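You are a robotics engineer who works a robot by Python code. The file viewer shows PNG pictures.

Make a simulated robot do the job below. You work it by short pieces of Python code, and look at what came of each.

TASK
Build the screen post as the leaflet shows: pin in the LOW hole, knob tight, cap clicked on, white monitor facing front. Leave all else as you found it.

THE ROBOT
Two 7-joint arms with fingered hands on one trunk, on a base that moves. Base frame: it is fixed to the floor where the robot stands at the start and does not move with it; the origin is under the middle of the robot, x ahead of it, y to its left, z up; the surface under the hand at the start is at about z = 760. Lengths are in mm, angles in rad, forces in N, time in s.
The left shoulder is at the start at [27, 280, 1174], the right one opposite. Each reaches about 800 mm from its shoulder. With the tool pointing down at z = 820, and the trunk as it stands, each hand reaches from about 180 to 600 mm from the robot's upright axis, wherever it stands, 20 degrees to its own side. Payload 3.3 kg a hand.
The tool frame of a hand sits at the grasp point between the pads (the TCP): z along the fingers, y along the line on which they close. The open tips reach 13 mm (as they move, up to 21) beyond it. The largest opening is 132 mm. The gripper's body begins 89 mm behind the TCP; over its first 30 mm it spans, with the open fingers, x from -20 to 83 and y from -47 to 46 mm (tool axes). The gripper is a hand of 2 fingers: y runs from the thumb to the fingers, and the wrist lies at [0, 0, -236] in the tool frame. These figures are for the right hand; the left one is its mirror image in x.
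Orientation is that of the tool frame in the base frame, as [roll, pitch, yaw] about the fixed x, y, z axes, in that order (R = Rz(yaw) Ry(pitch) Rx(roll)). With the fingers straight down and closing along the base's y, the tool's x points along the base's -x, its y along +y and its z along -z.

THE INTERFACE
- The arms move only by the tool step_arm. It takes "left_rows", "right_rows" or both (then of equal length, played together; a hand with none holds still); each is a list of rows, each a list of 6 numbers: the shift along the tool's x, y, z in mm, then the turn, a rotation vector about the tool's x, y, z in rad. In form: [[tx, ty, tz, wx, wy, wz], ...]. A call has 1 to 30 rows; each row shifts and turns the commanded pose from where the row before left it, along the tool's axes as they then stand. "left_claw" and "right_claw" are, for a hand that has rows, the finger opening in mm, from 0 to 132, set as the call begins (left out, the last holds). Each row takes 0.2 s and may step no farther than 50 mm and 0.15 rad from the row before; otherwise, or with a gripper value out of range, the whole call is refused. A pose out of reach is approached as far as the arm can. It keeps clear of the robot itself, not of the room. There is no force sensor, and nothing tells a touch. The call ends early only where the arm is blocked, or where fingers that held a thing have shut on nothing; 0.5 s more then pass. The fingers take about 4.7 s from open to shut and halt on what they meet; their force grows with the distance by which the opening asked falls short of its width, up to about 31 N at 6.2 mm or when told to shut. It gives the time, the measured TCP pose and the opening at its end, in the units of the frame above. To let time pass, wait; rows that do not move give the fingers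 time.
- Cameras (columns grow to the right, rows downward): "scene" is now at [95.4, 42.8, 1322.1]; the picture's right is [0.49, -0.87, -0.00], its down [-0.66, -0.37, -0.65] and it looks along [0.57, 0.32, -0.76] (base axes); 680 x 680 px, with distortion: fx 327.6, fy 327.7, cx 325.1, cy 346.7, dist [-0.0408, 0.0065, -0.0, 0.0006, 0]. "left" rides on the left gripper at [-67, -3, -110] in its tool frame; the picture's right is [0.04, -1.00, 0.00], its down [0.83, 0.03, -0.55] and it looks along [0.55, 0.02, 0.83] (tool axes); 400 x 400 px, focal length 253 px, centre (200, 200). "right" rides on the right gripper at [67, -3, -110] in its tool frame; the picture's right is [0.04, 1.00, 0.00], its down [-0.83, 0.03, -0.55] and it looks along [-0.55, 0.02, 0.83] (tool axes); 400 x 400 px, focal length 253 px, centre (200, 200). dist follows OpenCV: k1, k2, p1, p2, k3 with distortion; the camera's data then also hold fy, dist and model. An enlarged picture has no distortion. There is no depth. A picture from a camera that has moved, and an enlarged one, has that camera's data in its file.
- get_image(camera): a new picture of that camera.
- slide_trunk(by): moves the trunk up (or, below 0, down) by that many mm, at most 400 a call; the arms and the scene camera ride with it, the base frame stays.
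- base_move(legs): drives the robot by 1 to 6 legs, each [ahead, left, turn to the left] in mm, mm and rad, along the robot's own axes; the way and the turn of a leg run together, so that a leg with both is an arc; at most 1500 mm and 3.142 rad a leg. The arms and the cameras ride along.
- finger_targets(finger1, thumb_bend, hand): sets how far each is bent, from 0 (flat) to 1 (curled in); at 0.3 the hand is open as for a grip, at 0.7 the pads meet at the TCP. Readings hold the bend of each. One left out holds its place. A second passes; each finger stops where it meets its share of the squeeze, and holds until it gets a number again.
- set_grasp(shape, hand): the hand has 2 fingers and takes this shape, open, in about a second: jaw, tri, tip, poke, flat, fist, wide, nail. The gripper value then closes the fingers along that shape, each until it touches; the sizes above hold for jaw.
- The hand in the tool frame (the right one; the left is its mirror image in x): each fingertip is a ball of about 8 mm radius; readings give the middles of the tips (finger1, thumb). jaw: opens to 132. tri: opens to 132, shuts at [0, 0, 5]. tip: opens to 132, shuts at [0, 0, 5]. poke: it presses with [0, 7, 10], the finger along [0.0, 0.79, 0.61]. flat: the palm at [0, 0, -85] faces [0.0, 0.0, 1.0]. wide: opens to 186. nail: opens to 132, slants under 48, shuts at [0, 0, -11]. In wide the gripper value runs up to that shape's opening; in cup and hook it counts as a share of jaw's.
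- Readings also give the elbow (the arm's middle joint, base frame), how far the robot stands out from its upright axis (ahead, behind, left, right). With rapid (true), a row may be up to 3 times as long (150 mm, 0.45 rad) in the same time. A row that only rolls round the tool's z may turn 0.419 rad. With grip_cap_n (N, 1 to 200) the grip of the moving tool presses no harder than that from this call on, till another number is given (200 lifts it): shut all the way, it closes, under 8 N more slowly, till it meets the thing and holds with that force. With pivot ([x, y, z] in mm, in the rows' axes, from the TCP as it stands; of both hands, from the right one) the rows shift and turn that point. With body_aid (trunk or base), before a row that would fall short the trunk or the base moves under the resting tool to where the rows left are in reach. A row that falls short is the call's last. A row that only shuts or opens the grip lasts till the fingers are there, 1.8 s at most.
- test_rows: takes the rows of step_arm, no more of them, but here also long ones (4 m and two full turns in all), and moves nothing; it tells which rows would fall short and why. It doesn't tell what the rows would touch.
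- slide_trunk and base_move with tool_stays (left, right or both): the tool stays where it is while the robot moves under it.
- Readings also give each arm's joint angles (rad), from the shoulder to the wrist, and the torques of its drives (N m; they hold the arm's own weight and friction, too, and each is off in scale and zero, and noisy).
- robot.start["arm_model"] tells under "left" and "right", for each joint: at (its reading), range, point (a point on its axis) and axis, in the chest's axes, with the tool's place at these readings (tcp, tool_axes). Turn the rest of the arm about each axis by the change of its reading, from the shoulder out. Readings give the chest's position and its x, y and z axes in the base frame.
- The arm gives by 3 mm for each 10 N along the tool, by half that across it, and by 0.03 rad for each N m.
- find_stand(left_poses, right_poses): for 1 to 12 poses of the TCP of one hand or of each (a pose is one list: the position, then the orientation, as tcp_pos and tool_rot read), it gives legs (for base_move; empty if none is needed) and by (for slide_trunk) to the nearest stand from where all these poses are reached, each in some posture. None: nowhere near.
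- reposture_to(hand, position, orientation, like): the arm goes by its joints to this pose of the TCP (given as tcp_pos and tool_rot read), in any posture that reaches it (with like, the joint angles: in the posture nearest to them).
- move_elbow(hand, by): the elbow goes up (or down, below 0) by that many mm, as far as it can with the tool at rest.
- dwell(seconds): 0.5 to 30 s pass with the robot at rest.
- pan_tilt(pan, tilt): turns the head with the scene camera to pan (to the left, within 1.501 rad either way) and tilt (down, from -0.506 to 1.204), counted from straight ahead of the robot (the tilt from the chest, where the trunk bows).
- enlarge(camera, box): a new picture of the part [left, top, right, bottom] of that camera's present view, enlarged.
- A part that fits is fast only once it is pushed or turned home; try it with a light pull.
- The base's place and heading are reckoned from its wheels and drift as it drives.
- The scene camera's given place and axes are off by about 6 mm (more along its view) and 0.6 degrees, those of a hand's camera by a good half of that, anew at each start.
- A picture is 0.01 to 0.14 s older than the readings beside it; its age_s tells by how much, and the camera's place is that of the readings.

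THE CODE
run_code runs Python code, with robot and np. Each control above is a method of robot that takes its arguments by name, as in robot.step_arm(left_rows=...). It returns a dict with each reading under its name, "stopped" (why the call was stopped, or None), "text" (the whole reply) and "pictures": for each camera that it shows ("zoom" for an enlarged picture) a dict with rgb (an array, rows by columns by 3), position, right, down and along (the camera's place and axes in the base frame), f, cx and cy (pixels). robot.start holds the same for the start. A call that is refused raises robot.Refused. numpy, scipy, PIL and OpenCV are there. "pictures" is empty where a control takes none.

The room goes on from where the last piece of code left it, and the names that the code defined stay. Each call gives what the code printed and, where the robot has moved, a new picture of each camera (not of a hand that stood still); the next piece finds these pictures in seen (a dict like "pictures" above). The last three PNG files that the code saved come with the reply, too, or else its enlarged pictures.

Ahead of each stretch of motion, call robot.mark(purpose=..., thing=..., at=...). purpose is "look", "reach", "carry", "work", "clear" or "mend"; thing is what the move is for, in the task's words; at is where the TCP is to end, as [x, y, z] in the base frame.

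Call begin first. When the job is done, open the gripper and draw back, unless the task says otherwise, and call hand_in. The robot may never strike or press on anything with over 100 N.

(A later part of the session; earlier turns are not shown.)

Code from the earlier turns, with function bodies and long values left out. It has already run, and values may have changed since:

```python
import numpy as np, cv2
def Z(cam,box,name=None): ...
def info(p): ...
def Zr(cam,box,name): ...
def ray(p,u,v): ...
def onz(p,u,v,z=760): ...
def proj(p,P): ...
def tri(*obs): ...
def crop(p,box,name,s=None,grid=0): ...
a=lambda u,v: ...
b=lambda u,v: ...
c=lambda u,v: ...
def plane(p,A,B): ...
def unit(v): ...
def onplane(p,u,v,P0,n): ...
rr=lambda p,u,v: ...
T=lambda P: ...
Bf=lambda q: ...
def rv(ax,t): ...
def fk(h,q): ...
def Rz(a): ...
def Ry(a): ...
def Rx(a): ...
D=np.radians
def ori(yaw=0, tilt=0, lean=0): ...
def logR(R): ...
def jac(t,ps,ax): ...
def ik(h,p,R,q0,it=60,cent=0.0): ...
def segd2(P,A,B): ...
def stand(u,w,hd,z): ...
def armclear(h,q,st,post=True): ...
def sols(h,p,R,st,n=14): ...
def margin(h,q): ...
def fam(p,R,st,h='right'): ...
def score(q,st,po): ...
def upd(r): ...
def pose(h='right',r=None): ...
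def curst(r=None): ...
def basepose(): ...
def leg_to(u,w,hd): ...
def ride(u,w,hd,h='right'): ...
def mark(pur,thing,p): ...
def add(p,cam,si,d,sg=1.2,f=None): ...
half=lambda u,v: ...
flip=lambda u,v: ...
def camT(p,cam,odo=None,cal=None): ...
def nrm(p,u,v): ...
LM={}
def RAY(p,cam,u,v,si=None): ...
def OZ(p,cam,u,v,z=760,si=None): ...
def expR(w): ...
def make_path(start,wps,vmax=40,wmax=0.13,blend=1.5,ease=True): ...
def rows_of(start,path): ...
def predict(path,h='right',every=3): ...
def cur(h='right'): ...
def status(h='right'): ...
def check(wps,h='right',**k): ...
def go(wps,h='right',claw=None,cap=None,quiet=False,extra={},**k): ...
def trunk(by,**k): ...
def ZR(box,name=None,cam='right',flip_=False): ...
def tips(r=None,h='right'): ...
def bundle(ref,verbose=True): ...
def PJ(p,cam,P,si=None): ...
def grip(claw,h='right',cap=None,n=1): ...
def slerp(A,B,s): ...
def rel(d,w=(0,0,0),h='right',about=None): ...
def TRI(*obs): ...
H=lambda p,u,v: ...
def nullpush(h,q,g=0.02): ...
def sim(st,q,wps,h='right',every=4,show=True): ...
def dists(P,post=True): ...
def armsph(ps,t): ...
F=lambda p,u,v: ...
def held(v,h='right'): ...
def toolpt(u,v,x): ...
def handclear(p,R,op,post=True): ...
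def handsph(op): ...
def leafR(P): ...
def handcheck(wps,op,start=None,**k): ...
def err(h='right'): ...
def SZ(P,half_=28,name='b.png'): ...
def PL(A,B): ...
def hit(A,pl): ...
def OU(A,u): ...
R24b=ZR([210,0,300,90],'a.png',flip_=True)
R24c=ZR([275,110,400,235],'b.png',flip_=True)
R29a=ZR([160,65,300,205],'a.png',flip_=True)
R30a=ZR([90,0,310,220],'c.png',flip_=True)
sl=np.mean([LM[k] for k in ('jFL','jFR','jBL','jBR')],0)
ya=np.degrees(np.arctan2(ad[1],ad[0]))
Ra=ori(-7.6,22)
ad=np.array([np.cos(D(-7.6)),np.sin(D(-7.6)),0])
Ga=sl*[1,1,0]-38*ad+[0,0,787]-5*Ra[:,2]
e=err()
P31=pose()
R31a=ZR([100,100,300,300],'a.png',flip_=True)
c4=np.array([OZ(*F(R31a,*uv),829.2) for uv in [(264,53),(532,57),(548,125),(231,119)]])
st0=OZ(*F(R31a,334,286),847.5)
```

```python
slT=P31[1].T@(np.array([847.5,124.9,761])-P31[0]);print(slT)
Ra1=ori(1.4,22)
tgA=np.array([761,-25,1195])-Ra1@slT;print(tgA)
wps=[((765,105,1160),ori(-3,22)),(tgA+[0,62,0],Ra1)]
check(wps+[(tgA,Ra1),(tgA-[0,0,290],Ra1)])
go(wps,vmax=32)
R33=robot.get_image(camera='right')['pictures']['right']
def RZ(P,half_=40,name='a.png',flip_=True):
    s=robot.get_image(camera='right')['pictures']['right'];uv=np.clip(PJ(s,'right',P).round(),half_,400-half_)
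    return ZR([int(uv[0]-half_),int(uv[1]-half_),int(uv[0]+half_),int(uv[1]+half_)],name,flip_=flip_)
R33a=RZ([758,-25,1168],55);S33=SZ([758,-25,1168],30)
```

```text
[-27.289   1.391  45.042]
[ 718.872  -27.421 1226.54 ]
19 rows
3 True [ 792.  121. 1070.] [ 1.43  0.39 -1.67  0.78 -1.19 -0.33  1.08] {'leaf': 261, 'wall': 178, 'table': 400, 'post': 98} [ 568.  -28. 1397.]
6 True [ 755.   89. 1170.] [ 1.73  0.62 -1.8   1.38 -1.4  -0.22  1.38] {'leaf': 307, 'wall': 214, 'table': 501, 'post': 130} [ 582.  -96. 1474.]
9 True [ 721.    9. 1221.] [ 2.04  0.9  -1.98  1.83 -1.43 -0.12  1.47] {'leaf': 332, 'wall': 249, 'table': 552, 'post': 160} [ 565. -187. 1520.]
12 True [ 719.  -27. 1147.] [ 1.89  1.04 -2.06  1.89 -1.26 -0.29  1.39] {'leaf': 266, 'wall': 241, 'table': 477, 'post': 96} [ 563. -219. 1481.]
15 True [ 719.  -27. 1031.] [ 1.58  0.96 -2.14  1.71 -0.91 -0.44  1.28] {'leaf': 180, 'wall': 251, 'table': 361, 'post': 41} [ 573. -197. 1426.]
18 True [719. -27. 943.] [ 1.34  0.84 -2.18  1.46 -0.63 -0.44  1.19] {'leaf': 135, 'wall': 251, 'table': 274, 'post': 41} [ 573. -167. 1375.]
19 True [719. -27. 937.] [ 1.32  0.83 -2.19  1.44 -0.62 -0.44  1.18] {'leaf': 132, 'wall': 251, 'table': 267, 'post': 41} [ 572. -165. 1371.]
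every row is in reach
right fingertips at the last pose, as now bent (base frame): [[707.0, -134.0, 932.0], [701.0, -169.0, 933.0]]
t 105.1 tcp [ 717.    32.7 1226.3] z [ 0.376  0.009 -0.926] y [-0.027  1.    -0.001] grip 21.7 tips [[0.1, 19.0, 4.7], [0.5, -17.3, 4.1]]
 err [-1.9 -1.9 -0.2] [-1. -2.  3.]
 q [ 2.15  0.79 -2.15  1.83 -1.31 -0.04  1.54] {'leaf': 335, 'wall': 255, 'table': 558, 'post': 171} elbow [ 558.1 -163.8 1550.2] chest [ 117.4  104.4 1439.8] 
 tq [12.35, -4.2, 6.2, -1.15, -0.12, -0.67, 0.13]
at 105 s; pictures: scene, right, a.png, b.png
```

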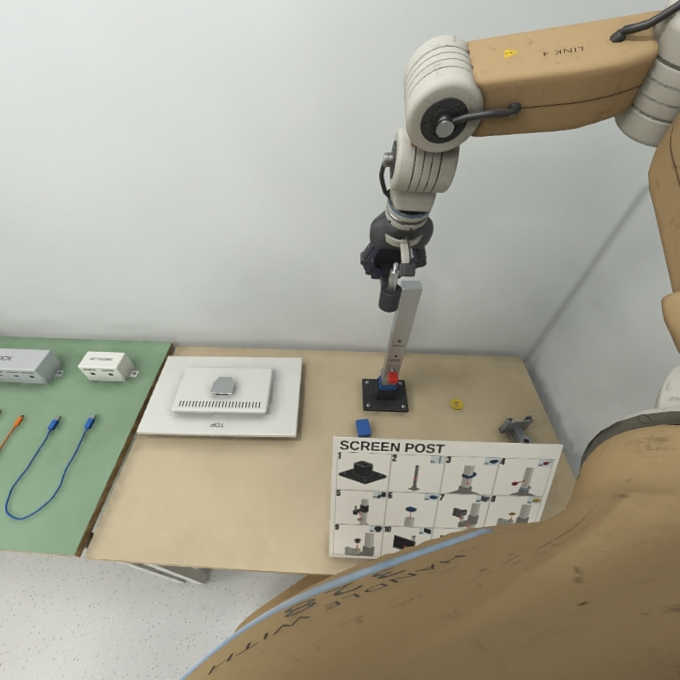

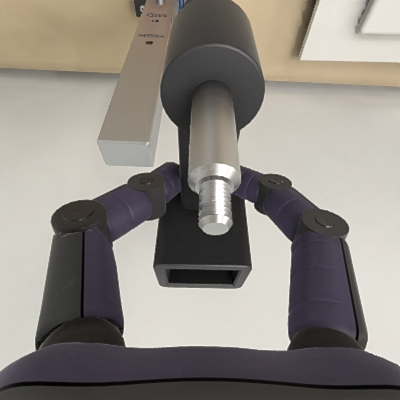

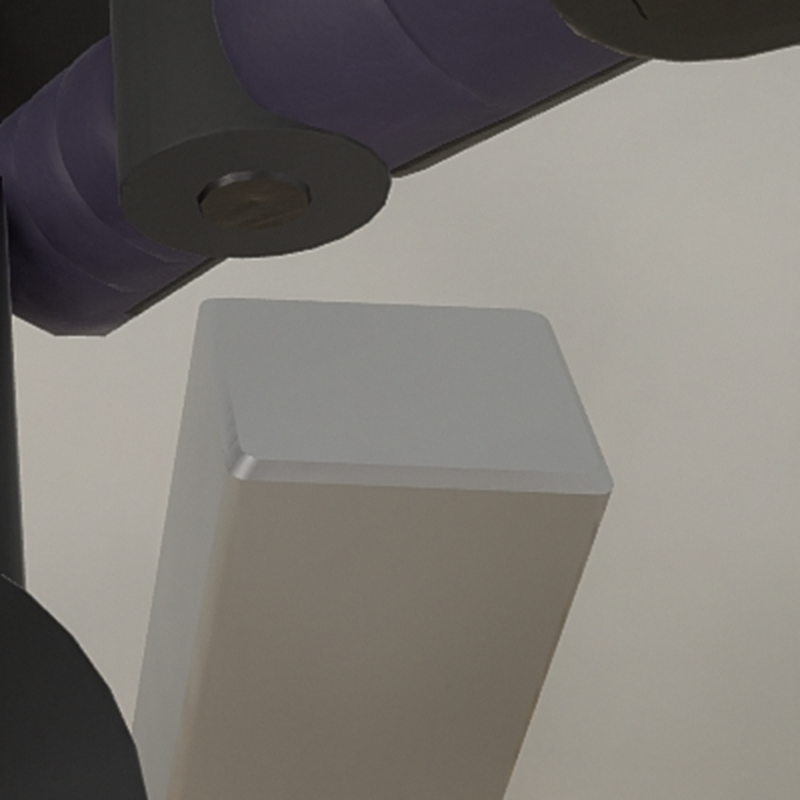

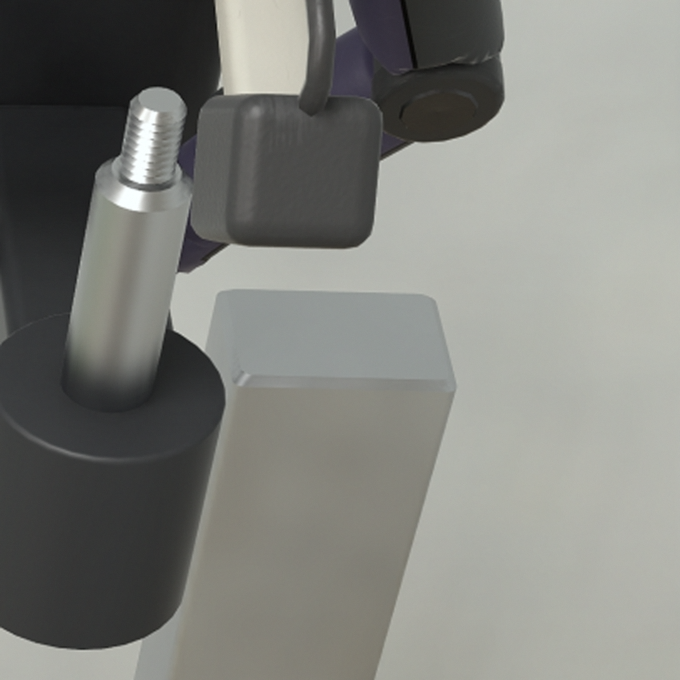

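```python
print([OZ(*F(R33a,*uv),1167.7) for uv in [(228,479),(615,494),(197,305)]])
print([OZ(S33,'scene',*uv,1167.7) for uv in [(230,386),(458,392)]])
print('stud',TRI((S33,'scene',160,99),(R33,'right',215.3,229)),held(P31[1].T@(np.array([752.4,137.3,847.5])-P31[0])))
print('sleeve',held(slT))
R33b=ZR([100,100,300,300],'a.png',flip_=True)
```

```text
[array([ 744.8,   -5. , 1167.7]), array([ 745.9,  -44.9, 1167.7]), array([ 771.7,   -4.2, 1167.7])]
[array([ 744.9,   -4.9, 1167.7]), array([ 745.8,  -45.4, 1167.7])]
stud (array([ 660.8,   32.9, 1283. ]), 0.07) [ 663.259   32.08  1281.247]
sleeve [ 759.2     35.204 1194.843]
at 105 s; pictures: a.png
```

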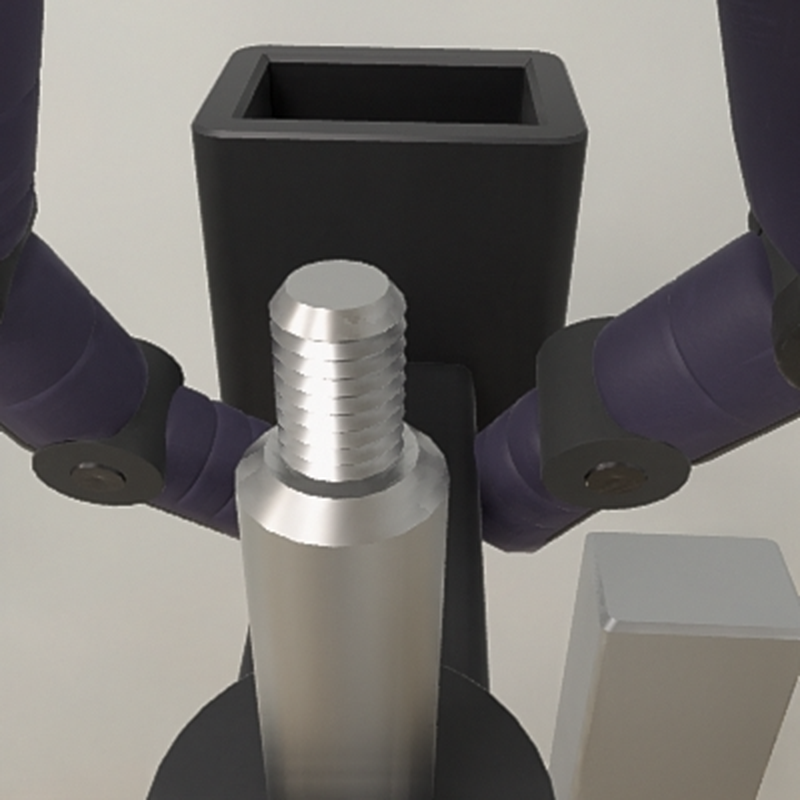

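```python
PT=np.array([758.8,-24.7]);d=np.r_[PT,1176]-held(slT)
go([rel((d[0],d[1],-6)),rel(d)],vmax=20,blend=.6)
print(held(slT))
S34=SZ([750,-25,1175],30)
R34a=ZR([130,60,290,220],'a.png',flip_=True)
```

```text
t 106.4 tcp [ 717.3  -27.  1206.7] z [ 0.377  0.009 -0.926] y [-0.027  1.    -0.001] grip 22.0 tips [[0.1, 18.0, 4.0], [0.5, -17.3, 4.1]]
 err [-1.2 -1.6 -1. ] [-1. -3.  3.]
 q [ 2.18  1.   -2.19  1.93 -1.32 -0.13  1.44] {'leaf': 318, 'wall': 237, 'table': 539, 'post': 149} elbow [ 549.6 -219.6 1530.1] chest [ 118.5  104.7 1439.4] 
 tq [11.63, -4.45, 6.65, -0.58, -0.15, -0.62, 0.12]
[ 759.495  -24.455 1175.286]
at 106 s; pictures: scene, right, b.png, a.png
```

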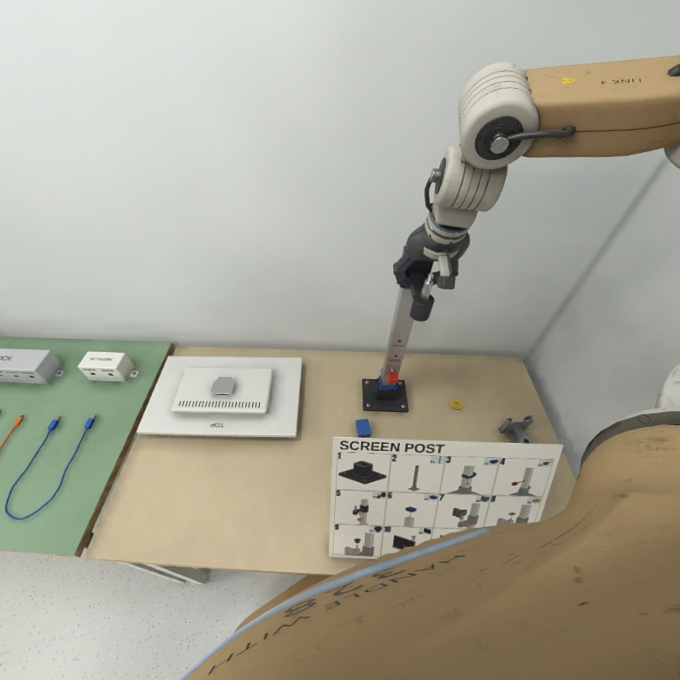

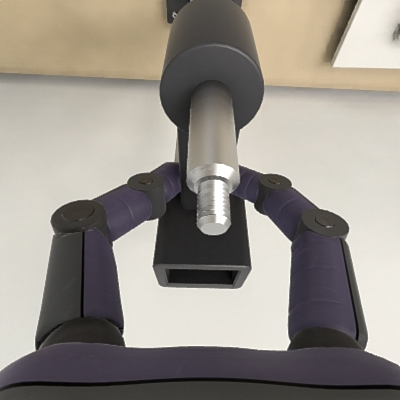

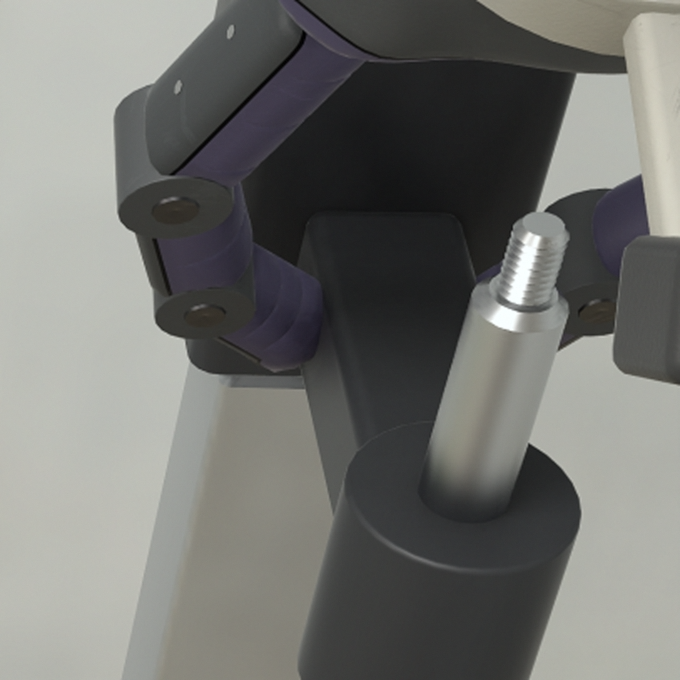

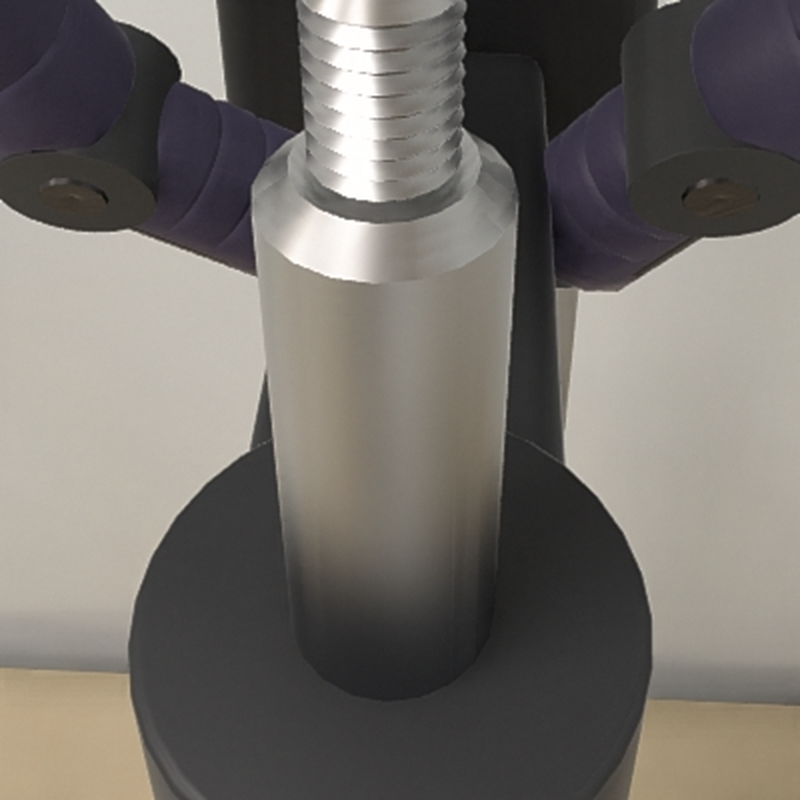

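```python
print(OZ(S34,'scene',189,373,1175.3),OZ(S34,'scene',219,387,1167.7))
zt=1175.3+68.7
print([OZ(*F(R29a,*uv),828) for uv in [(288,156),(540,162),(547,47),(317,41)]])
R34b=ZR([100,100,300,300],'c.png',flip_=True)
go([rel((-.6,.4,-4)),rel((-.6,.4,-16))],vmax=5,blend=.5)
print(held(slT))
R35b=ZR([100,100,300,300],'a.png',flip_=True)
S35=SZ([750,-25,1175],30)
```

```text
[ 738.6    1.7 1175.3] [ 744.8   -5.4 1167.7]
[array([829.7, 153. , 828. ]), array([823.3,  99.6, 828. ]), array([863.6,  94.6, 828. ]), array([870.3, 148.6, 828. ])]
t 107.6 tcp [ 717.6  -26.2 1192.4] z [ 0.377  0.008 -0.926] y [-0.027  1.    -0.002] grip 22.1 tips [[0.1, 18.0, 4.0], [0.5, -17.3, 4.1]]
 err [-0.2 -1.3  0.7] [-2. -3.  3.]
 q [ 2.13  1.   -2.2   1.93 -1.29 -0.17  1.44] {'leaf': 304, 'wall': 239, 'table': 523, 'post': 136} elbow [ 552.8 -218.3 1521.5] chest [ 118.4  104.6 1439.4] 
 tq [11.29, -4.57, 6.79, -0.46, 0.07, -0.51, 0.06]
[ 759.868  -23.724 1160.984]
at 108 s; pictures: scene, right, c.png, a.png, b.png
```

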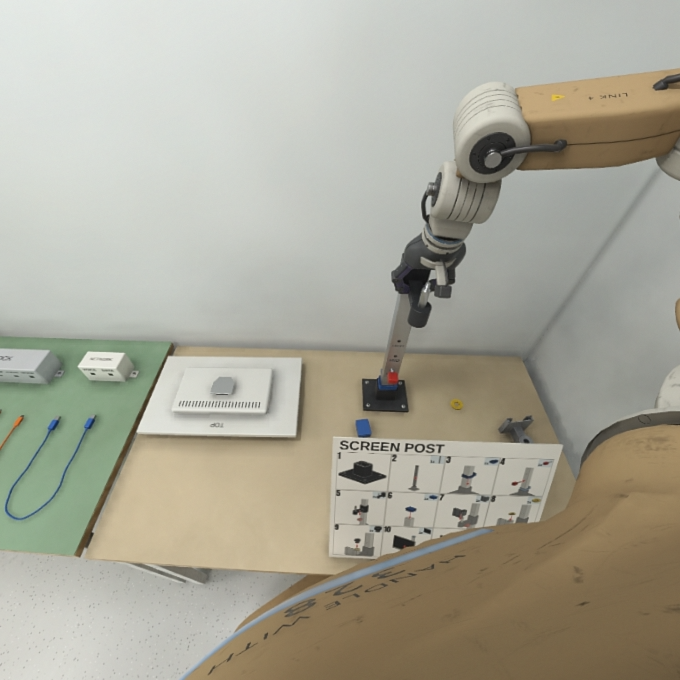

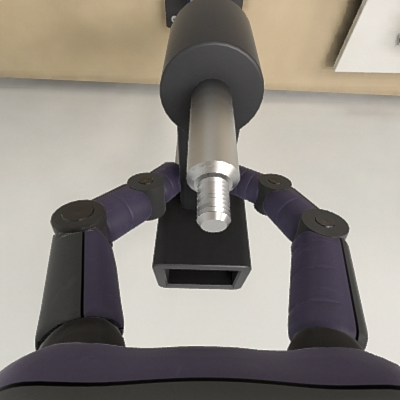

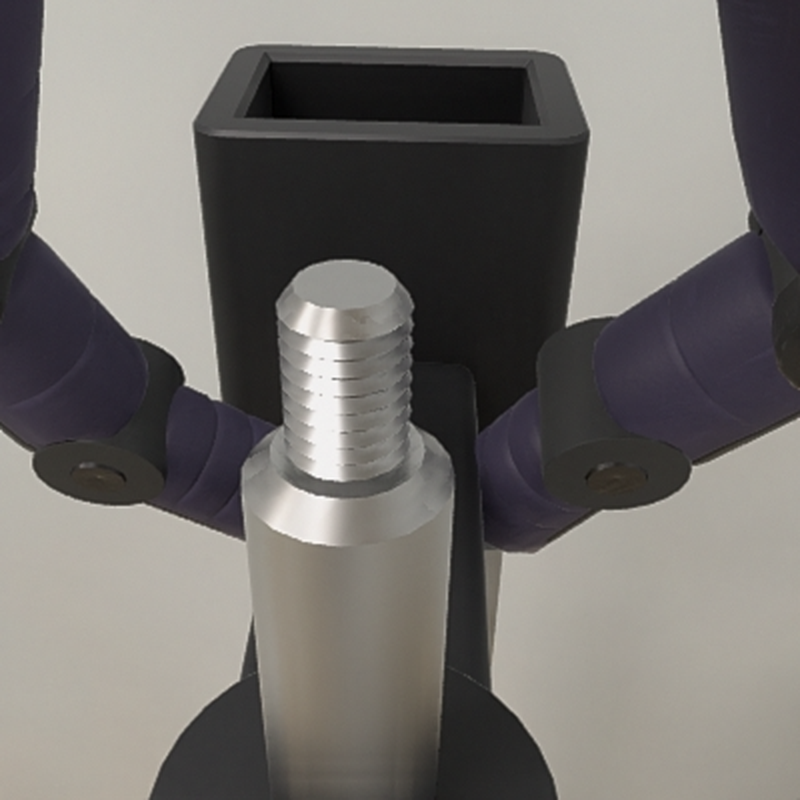

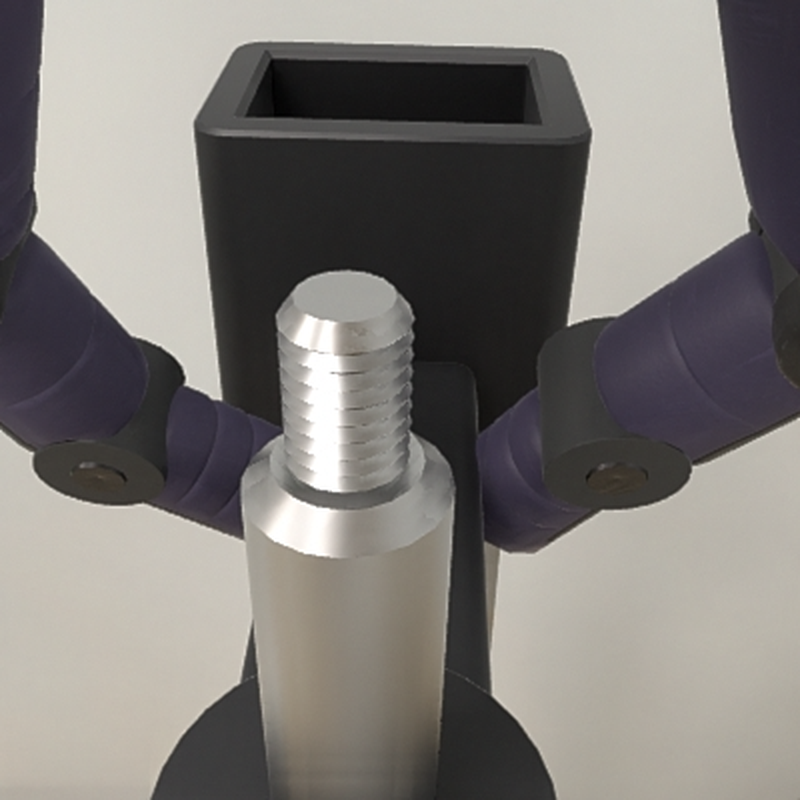

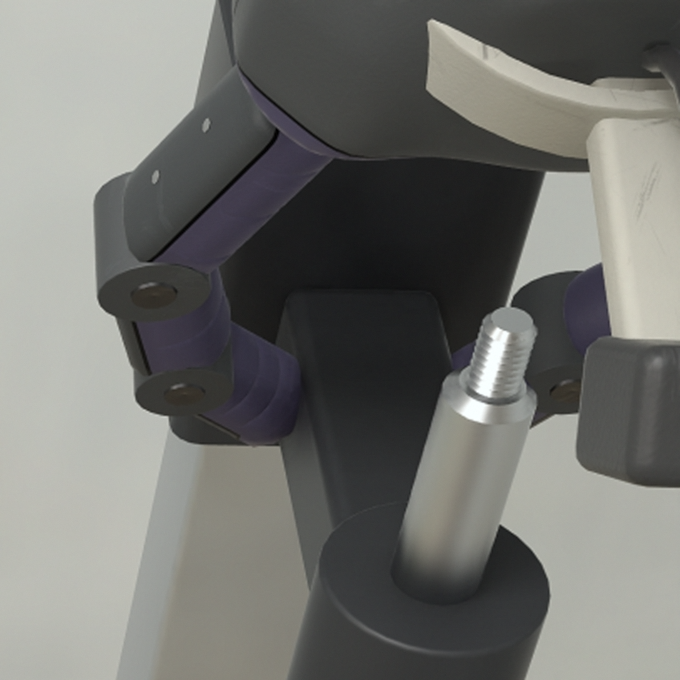

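```python
go([rel((-1.3,-.5,-5)),rel((-1.3,-.5,-75))],vmax=10,blend=.6)
print(held(slT))
R36b=ZR([100,100,300,300],'a.png',flip_=True)
```

```text
t 109.8 tcp [ 716.   -25.6 1116.5] z [ 0.374  0.015 -0.927] y [-0.024  1.     0.006] grip 22.1 tips [[0.1, 18.0, 4.0], [0.5, -17.3, 4.1]]
 err [-0.6 -0.1 -0.2] [ 6.  0. -0.]
 q [ 1.88  1.02 -2.17  1.88 -1.13 -0.33  1.4 ] {'leaf': 241, 'wall': 244, 'table': 448, 'post': 76} elbow [ 562.7 -211.3 1481.5] chest [ 118.4  104.4 1439.2] 
 tq [10.82, -2.88, 6.32, 0.18, 0.18, -0.59, 0.02]
[ 758.14  -22.94 1084.97]
at 110 s; pictures: scene, right, a.png
```

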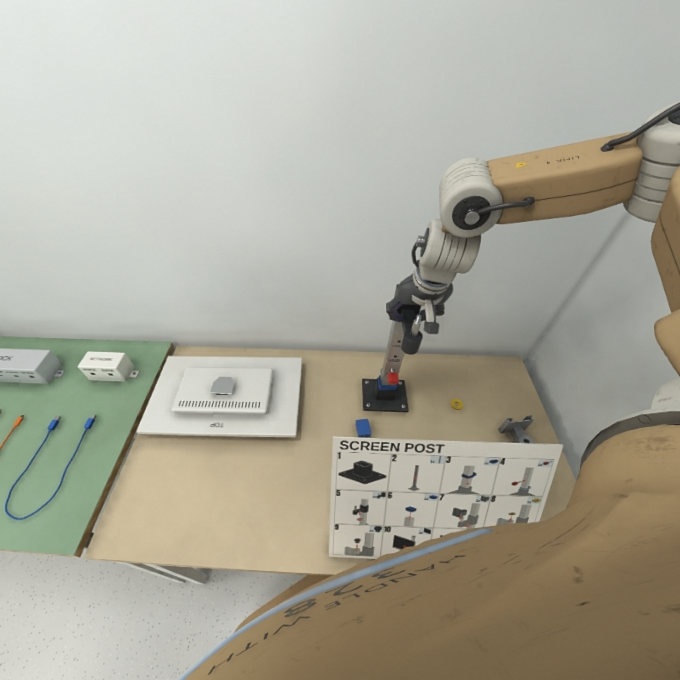

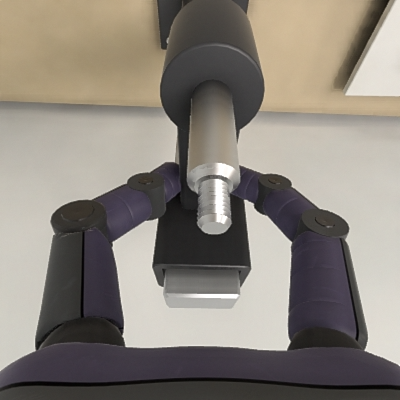

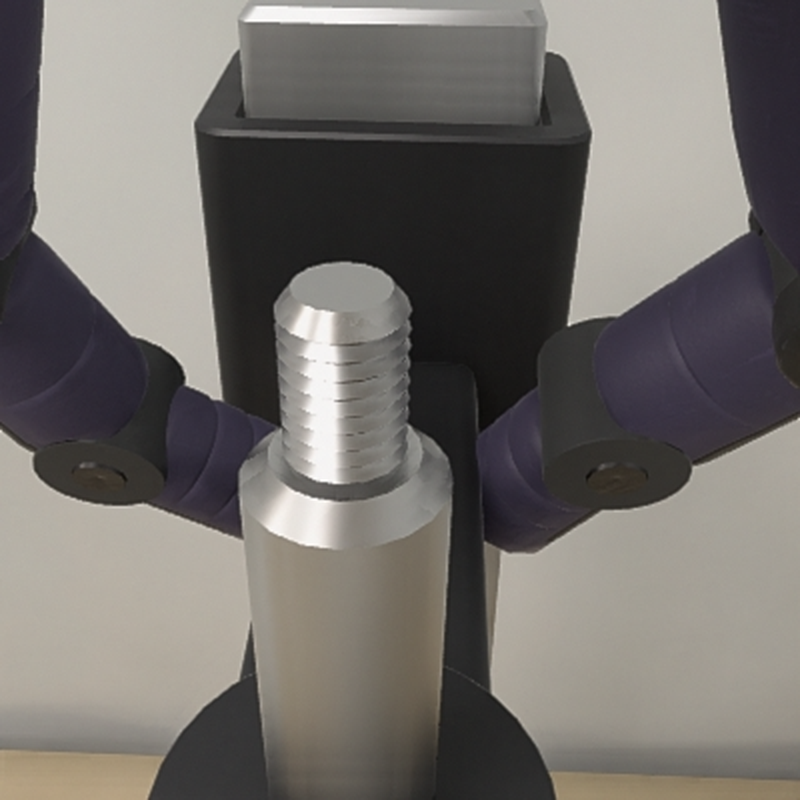

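```python
go([rel((0,-1.2,-168))],vmax=20,blend=1.2)
print(held(slT))
go([rel((0,0,908.3-held(slT)[2]))],vmax=4,ease=False)
print(held(slT))
R37b=ZR([100,100,300,300],'a.png',flip_=True)
S37=SZ([720,-25,915],30)
```

```text
t 112.3 tcp [715.2 -26.4 948.1] z [ 0.375  0.014 -0.927] y [-0.025  1.     0.005] grip 22.1 tips [[0.1, 18.0, 4.0], [0.5, -17.3, 4.1]]
 err [-1.4  0.2 -0.6] [ 5. -1.  1.]
 q [ 1.33  0.87 -2.14  1.51 -0.66 -0.47  1.18] {'leaf': 135, 'wall': 254, 'table': 280, 'post': 44} elbow [ 567.  -173.2 1378.2] chest [ 118.9  104.8 1439.5] 
 tq [10.72, 1.54, 4.29, 1.91, -0.02, 0.01, 0.02]
[757.307 -23.805 916.611]
t 113.4 tcp [716.8 -28.1 940. ] z [ 0.375  0.015 -0.927] y [-0.023  1.     0.007] grip 22.1 tips [[0.1, 18.0, 4.0], [0.5, -17.3, 4.1]]
 err [ 0.2 -1.4 -0.4] [ 7. -1. -2.]
 q [ 1.31  0.86 -2.14  1.48 -0.64 -0.47  1.17] {'leaf': 131, 'wall': 254, 'table': 272, 'post': 44} elbow [ 563.6 -175.5 1373.3] chest [ 119.   105.1 1439.5] 
 tq [9.29, 0.23, 4.28, 1.46, -0.38, 0.26, 0.15]
[758.922 -25.487 908.514]
at 113 s; pictures: scene, right, a.png, b.png
```

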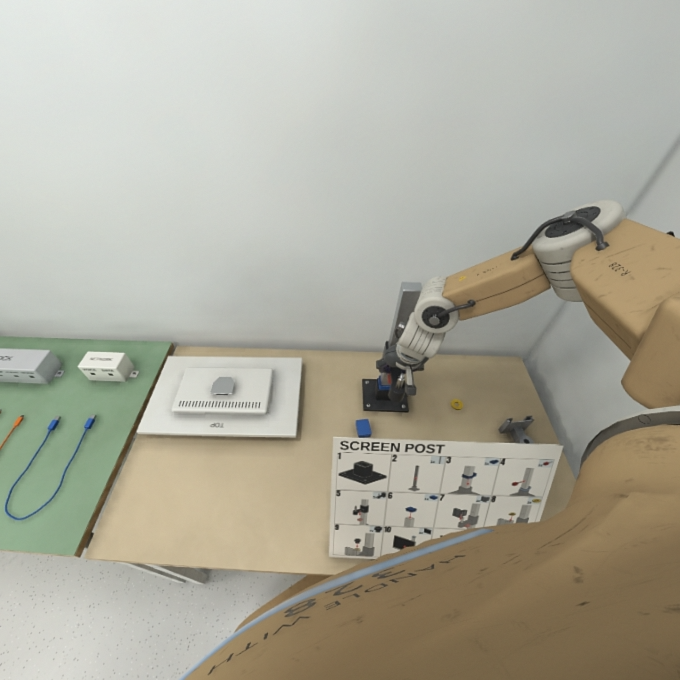

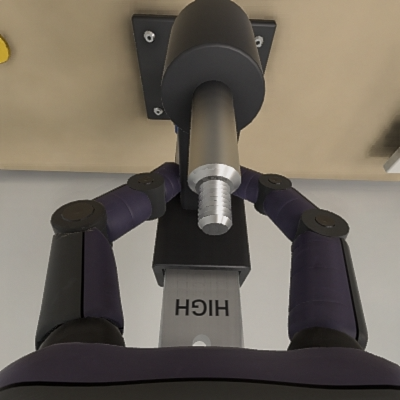

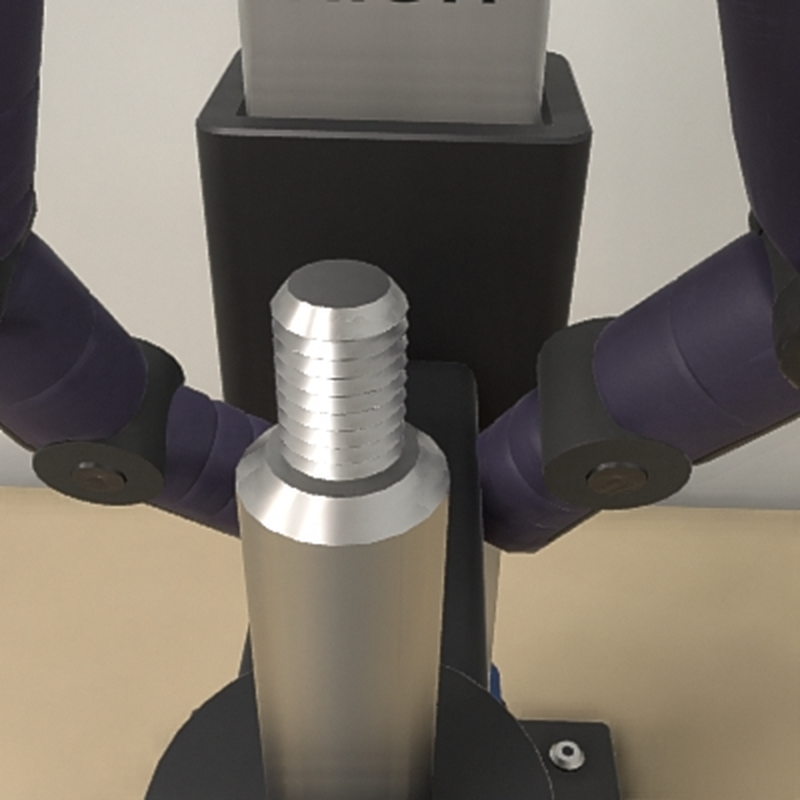

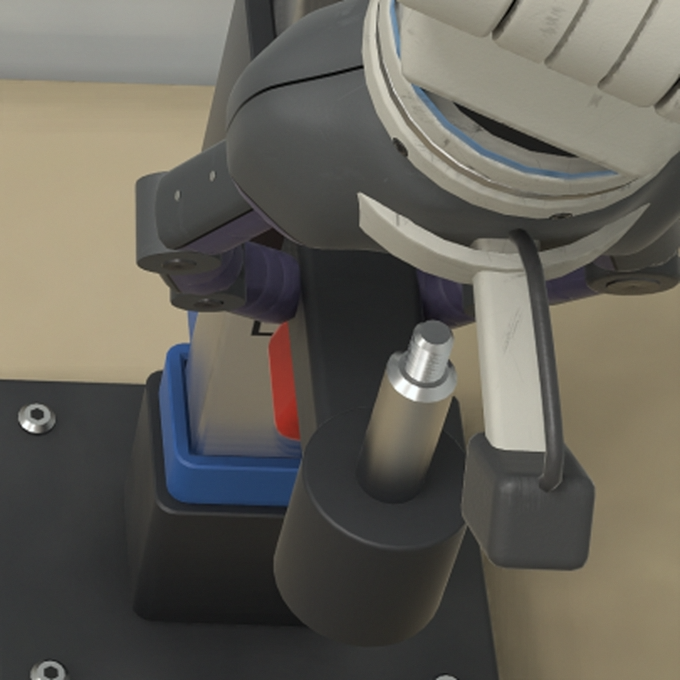

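```python
go([rel((0,0,-2.5))],ease=False)
print(held(slT))
mark('clear','arm',(700,-20,1030))
go([rel((0,0,2.5))],vmax=1,ease=False,claw=56)
_d2=dists
STUD=np.array([662.8,-27.])
def boxd(P,c,hs): return np.linalg.norm(np.maximum(0,np.abs(P-c)-hs),axis=1)
def cyld(P,c,r_,z0,z1): return np.hypot(np.maximum(0,np.linalg.norm(P[:,:2]-c,axis=1)-r_),np.maximum(0,np.maximum(z0-P[:,2],P[:,2]-z1)))
def dists(P,post=True):
    o=_d2(P,post)
    o['arm']=np.min([boxd(P,[758,-25,944],[21,27,35]),boxd(P,[705,-26,925],[35,12,22]),cyld(P,STUD,17,909,945),cyld(P,STUD,6,945,997)],axis=0);return o
capc=np.array([642.7,39.0,772.2]);Rk=ori(10.7,15);Gk=capc-5*Rk[:,2]
wps=[rel((-4,0,85)),((680,75,1030),Rk),((645,90,850),Rk),(Gk+[0,0,30],Rk)]
handcheck(wps+[(Gk,Rk)],56);check(wps+[(Gk,Rk)])
```

```text
t 113.8 tcp [716.7 -27.9 939.6] z [ 0.377  0.015 -0.926] y [-0.023  1.     0.007] grip 22.2 tips [[0.1, 18.0, 4.0], [0.5, -17.3, 4.1]]
 err [ 0.2 -1.2  1.7] [ 7. -3. -2.]
 q [ 1.31  0.86 -2.14  1.48 -0.63 -0.47  1.17] {'leaf': 130, 'wall': 254, 'table': 272, 'post': 45} elbow [ 567.1 -176.2 1374.7] chest [ 118.3  104.8 1439.6] 
 tq [7.79, -0.1, 3.61, 1.87, -0.24, 0.85, 0.01]
[758.95  -25.289 908.199]
t 115.6 tcp [714.9 -26.7 938.6] z [ 0.374  0.013 -0.927] y [-0.025  1.     0.004] grip 56.0 tips [[0.5, 36.2, 5.2], [-0.5, -35.5, 4.4]]
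 err [-1.7 -0.  -1.8] [4. 0. 0.]
 q [ 1.31  0.86 -2.14  1.48 -0.63 -0.46  1.16] {'leaf': 129, 'wall': 256, 'table': 272, 'post': 46} elbow [ 567.1 -176.2 1374.7] chest [ 117.   104.  1440.5] 
 tq [11.12, 1.29, 4.58, 0.49, -0.06, -0.22, 0.13]
hand {'leaf': (4, 14), 'wall': (227, 0), 'table': (1, 14), 'post': (23, 0), 'arm': (12, 0)}
15 rows
3 True [713. -22. 995.] [ 1.45  0.91 -2.1   1.63 -0.83 -0.47  1.24] {'leaf': 154, 'wall': 256, 'table': 326, 'post': 47, 'arm': 91} [ 573. -186. 1402.]
6 True [ 686.   53. 1021.] [ 1.52  0.74 -2.04  1.6  -0.99 -0.34  1.3 ] {'leaf': 161, 'wall': 271, 'table': 356, 'post': 74, 'arm': 136} [ 582. -133. 1415.]
9 True [660.  83. 928.] [ 1.29  0.54 -2.08  1.34 -0.8  -0.34  1.22] {'leaf': 95, 'wall': 292, 'table': 265, 'post': 108, 'arm': 86} [ 568.  -85. 1354.]
12 True [644.  63. 825.] [ 1.02  0.41 -2.14  0.97 -0.53 -0.27  1.1 ] {'leaf': 44, 'wall': 309, 'table': 162, 'post': 112, 'arm': 46} [ 531.  -67. 1283.]
15 True [641.  39. 777.] [ 0.86  0.32 -2.17  0.66 -0.4  -0.14  1.04] {'leaf': 33, 'wall': 311, 'table': 113, 'post': 106, 'arm': 27} [ 497.  -60. 1242.]
every row is in reach
right fingertips at the last pose, as now bent (base frame): [[638.0, -37.0, 772.0], [639.0, -109.0, 773.0]]
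at 116 s; pictures: scene, right
```

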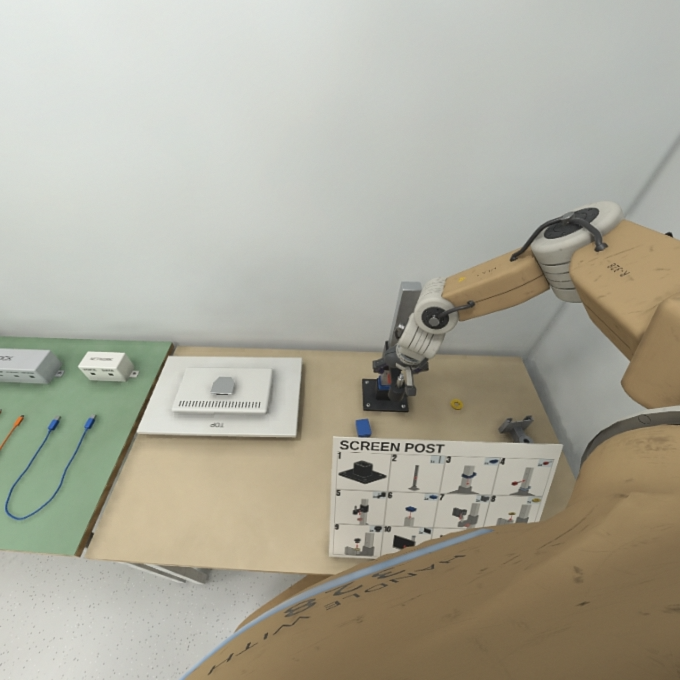

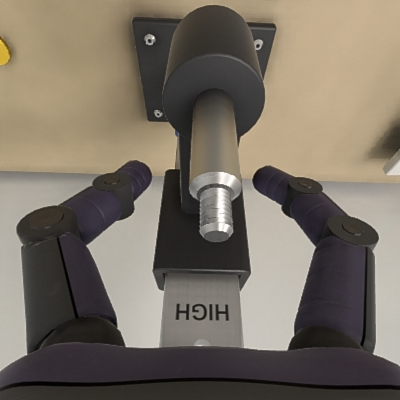

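```python
Rk=ori(10.7,11);Gk=capc-5*Rk[:,2]
wps=[rel((-4,0,85)),((685,78,1030),Rk),((650,92,850),Rk),(Gk+[0,0,30],Rk)]
handcheck(wps+[(Gk,Rk)],56);check(wps+[(Gk,Rk)])
mark('reach','cap',Gk)
go(wps,vmax=32,blend=1.2)
R38a=RZ(capc,60)
```

```text
hand {'leaf': (13, 14), 'wall': (227, 0), 'table': (1, 14), 'post': (23, 0), 'arm': (12, 0)}
15 rows
3 True [713. -22. 995.] [ 1.45  0.91 -2.1   1.62 -0.83 -0.46  1.24] {'leaf': 155, 'wall': 256, 'table': 326, 'post': 46, 'arm': 91} [ 573. -186. 1402.]
6 True [ 690.   56. 1021.] [ 1.52  0.71 -2.03  1.52 -1.01 -0.24  1.26] {'leaf': 171, 'wall': 260, 'table': 358, 'post': 67, 'arm': 139} [ 582. -125. 1416.]
9 True [665.  86. 928.] [ 1.29  0.51 -2.07  1.22 -0.83 -0.21  1.17] {'leaf': 110, 'wall': 278, 'table': 267, 'post': 99, 'arm': 88} [ 567.  -75. 1355.]
12 True [646.  63. 825.] [ 1.02  0.38 -2.13  0.86 -0.58 -0.14  1.07] {'leaf': 62, 'wall': 297, 'table': 163, 'post': 103, 'arm': 42} [ 528.  -58. 1281.]
15 True [642.  39. 777.] [ 0.85  0.26 -2.17  0.51 -0.46  0.02  1.  ] {'leaf': 48, 'wall': 301, 'table': 116, 'post': 98, 'arm': 22} [ 489.  -47. 1238.]
every row is in reach
right fingertips at the last pose, as now bent (base frame): [[638.0, -37.0, 772.0], [639.0, -109.0, 773.0]]
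t 119.3 tcp [639.7  39.9 807. ] z [ 0.189  0.038 -0.981] y [-0.188  0.982  0.002] grip 56.1 tips [[0.5, 36.2, 5.2], [-0.5, -35.5, 4.4]]
 err [-2.1  1.1 -0.1] [ 2. -2.  3.]
 q [ 0.96  0.44 -2.12  0.88 -0.51 -0.17  1.02] {'leaf': 52, 'wall': 303, 'table': 146, 'post': 98, 'arm': 20} elbow [ 523.6  -75.  1272.1] chest [ 118.1  104.8 1439.9] 
 tq [11.36, 2.09, 2.86, 0.39, 0.07, -0.16, 0.09]
at 119 s; pictures: scene, right, a.png
```

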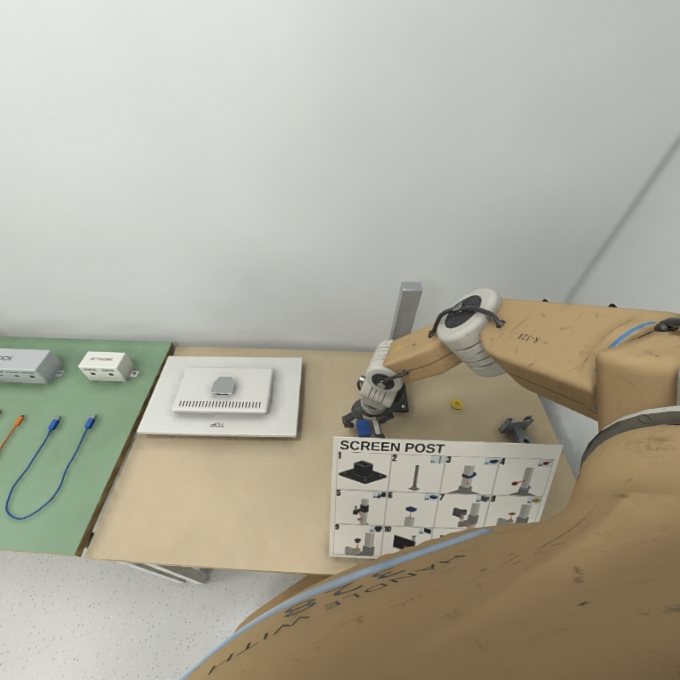

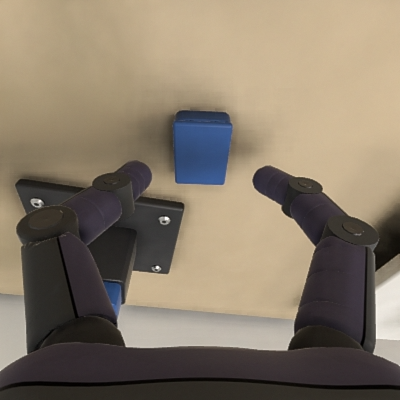

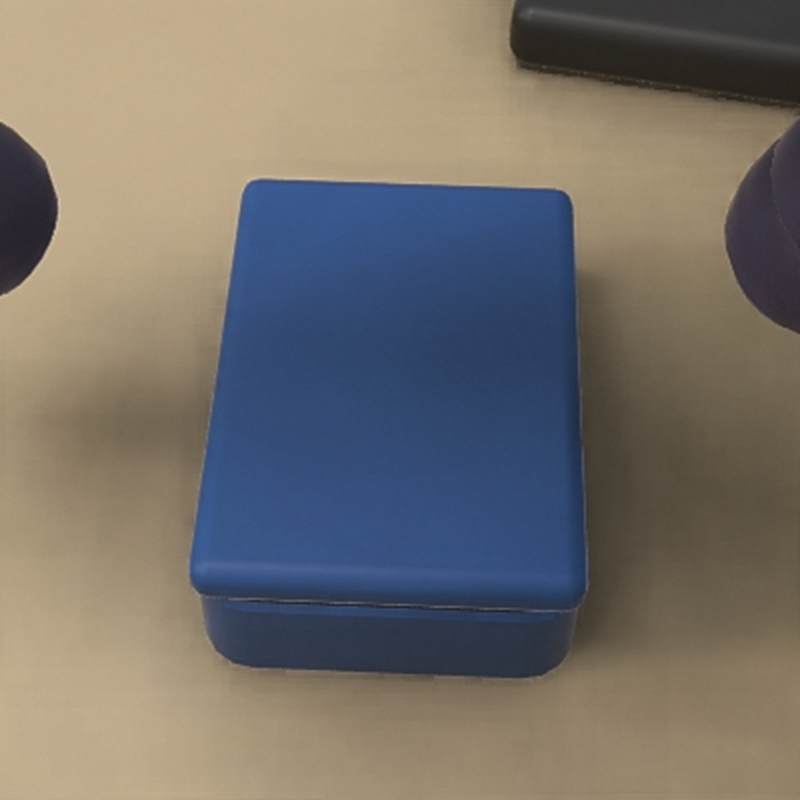

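```python
print(TRI(F(R38a,244,178),F(R24b,154,206)),TRI(F(R38a,573,189),F(R24b,503,92)),TRI(F(R38a,188,596),F(R24b,196,776)),TRI(F(R38a,588,610),F(R24b,596,617)))
c4=np.array([OZ(*F(R38a,*uv),775) for uv in [(244,180),(573,191),(588,606),(188,592)]]);print(c4,c4.mean(0))
print(OZ(*F(R38a,207,666),761),OZ(*F(R38a,573,679),761))
```

```text
(array([661.3,  59.8, 779. ]), 0.19) (array([667.6,  26.1, 778.9]), 0.4) (array([615.8,  51. , 777.9]), 0.15) (array([622.9,  17.7, 776.7]), 0.14)
[[664.4  61.2 775. ]
 [671.   26.7 775. ]
 [624.3  17.9 775. ]
 [617.6  52.  775. ]] [644.325  39.45  775.   ]
[617.7  51.4 761. ] [624.2  18.1 761. ]
at 119 s; pictures: none, as the robot has not moved
```

```python
capc=np.array([643.7,39.2,772.0]);Gk=capc-5*Rk[:,2];e=err()
go([(Gk-e,Rk)],vmax=12,blend=.6)
print(tips())
grip(0,cap=16);print(tips());P39=pose()
R39a=RZ(capc,65)
```

```text
t 121.0 tcp [643.3  38.2 776.6] z [ 0.189  0.04  -0.981] y [-0.189  0.982  0.004] grip 56.1 tips [[0.5, 36.2, 5.2], [-0.5, -35.5, 4.4]]
 err [-1.5  0.2 -0.4] [ 4. -1.  3.]
 q [ 0.84  0.29 -2.13  0.53 -0.46 -0.    0.97] {'leaf': 51, 'wall': 299, 'table': 116, 'post': 94, 'arm': 17} elbow [ 490.5  -53.3 1240. ] chest [ 117.9  104.9 1439.9] 
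 tq [10.5, 1.68, 1.8, -0.62, 0.07, -0.13, 0.04]
[array([637.01 ,  73.859, 771.529]), array([651.351,   3.6  , 772.254])]
t 122.6 tcp [643.4  38.  776.6] z [ 0.189  0.038 -0.981] y [-0.188  0.982  0.002] grip 32.1 tips [[-0.3, 22.9, 5.0], [0.3, -21.7, 4.8]]
 err [-1.5  0.  -0.4] [ 2. -2.  3.]
 q [ 0.84  0.29 -2.13  0.53 -0.46 -0.    0.97] {'leaf': 51, 'wall': 299, 'table': 116, 'post': 94, 'arm': 17} elbow [ 490.5  -53.3 1240. ] chest [ 118.   104.9 1439.9] 
 tq [10.83, 0.92, 1.8, -0.54, 0.01, -0.19, 0.06]
[array([640.298,  60.733, 771.787]), array([648.08 ,  16.813, 771.798])]
at 123 s; pictures: scene, right, a.png
```

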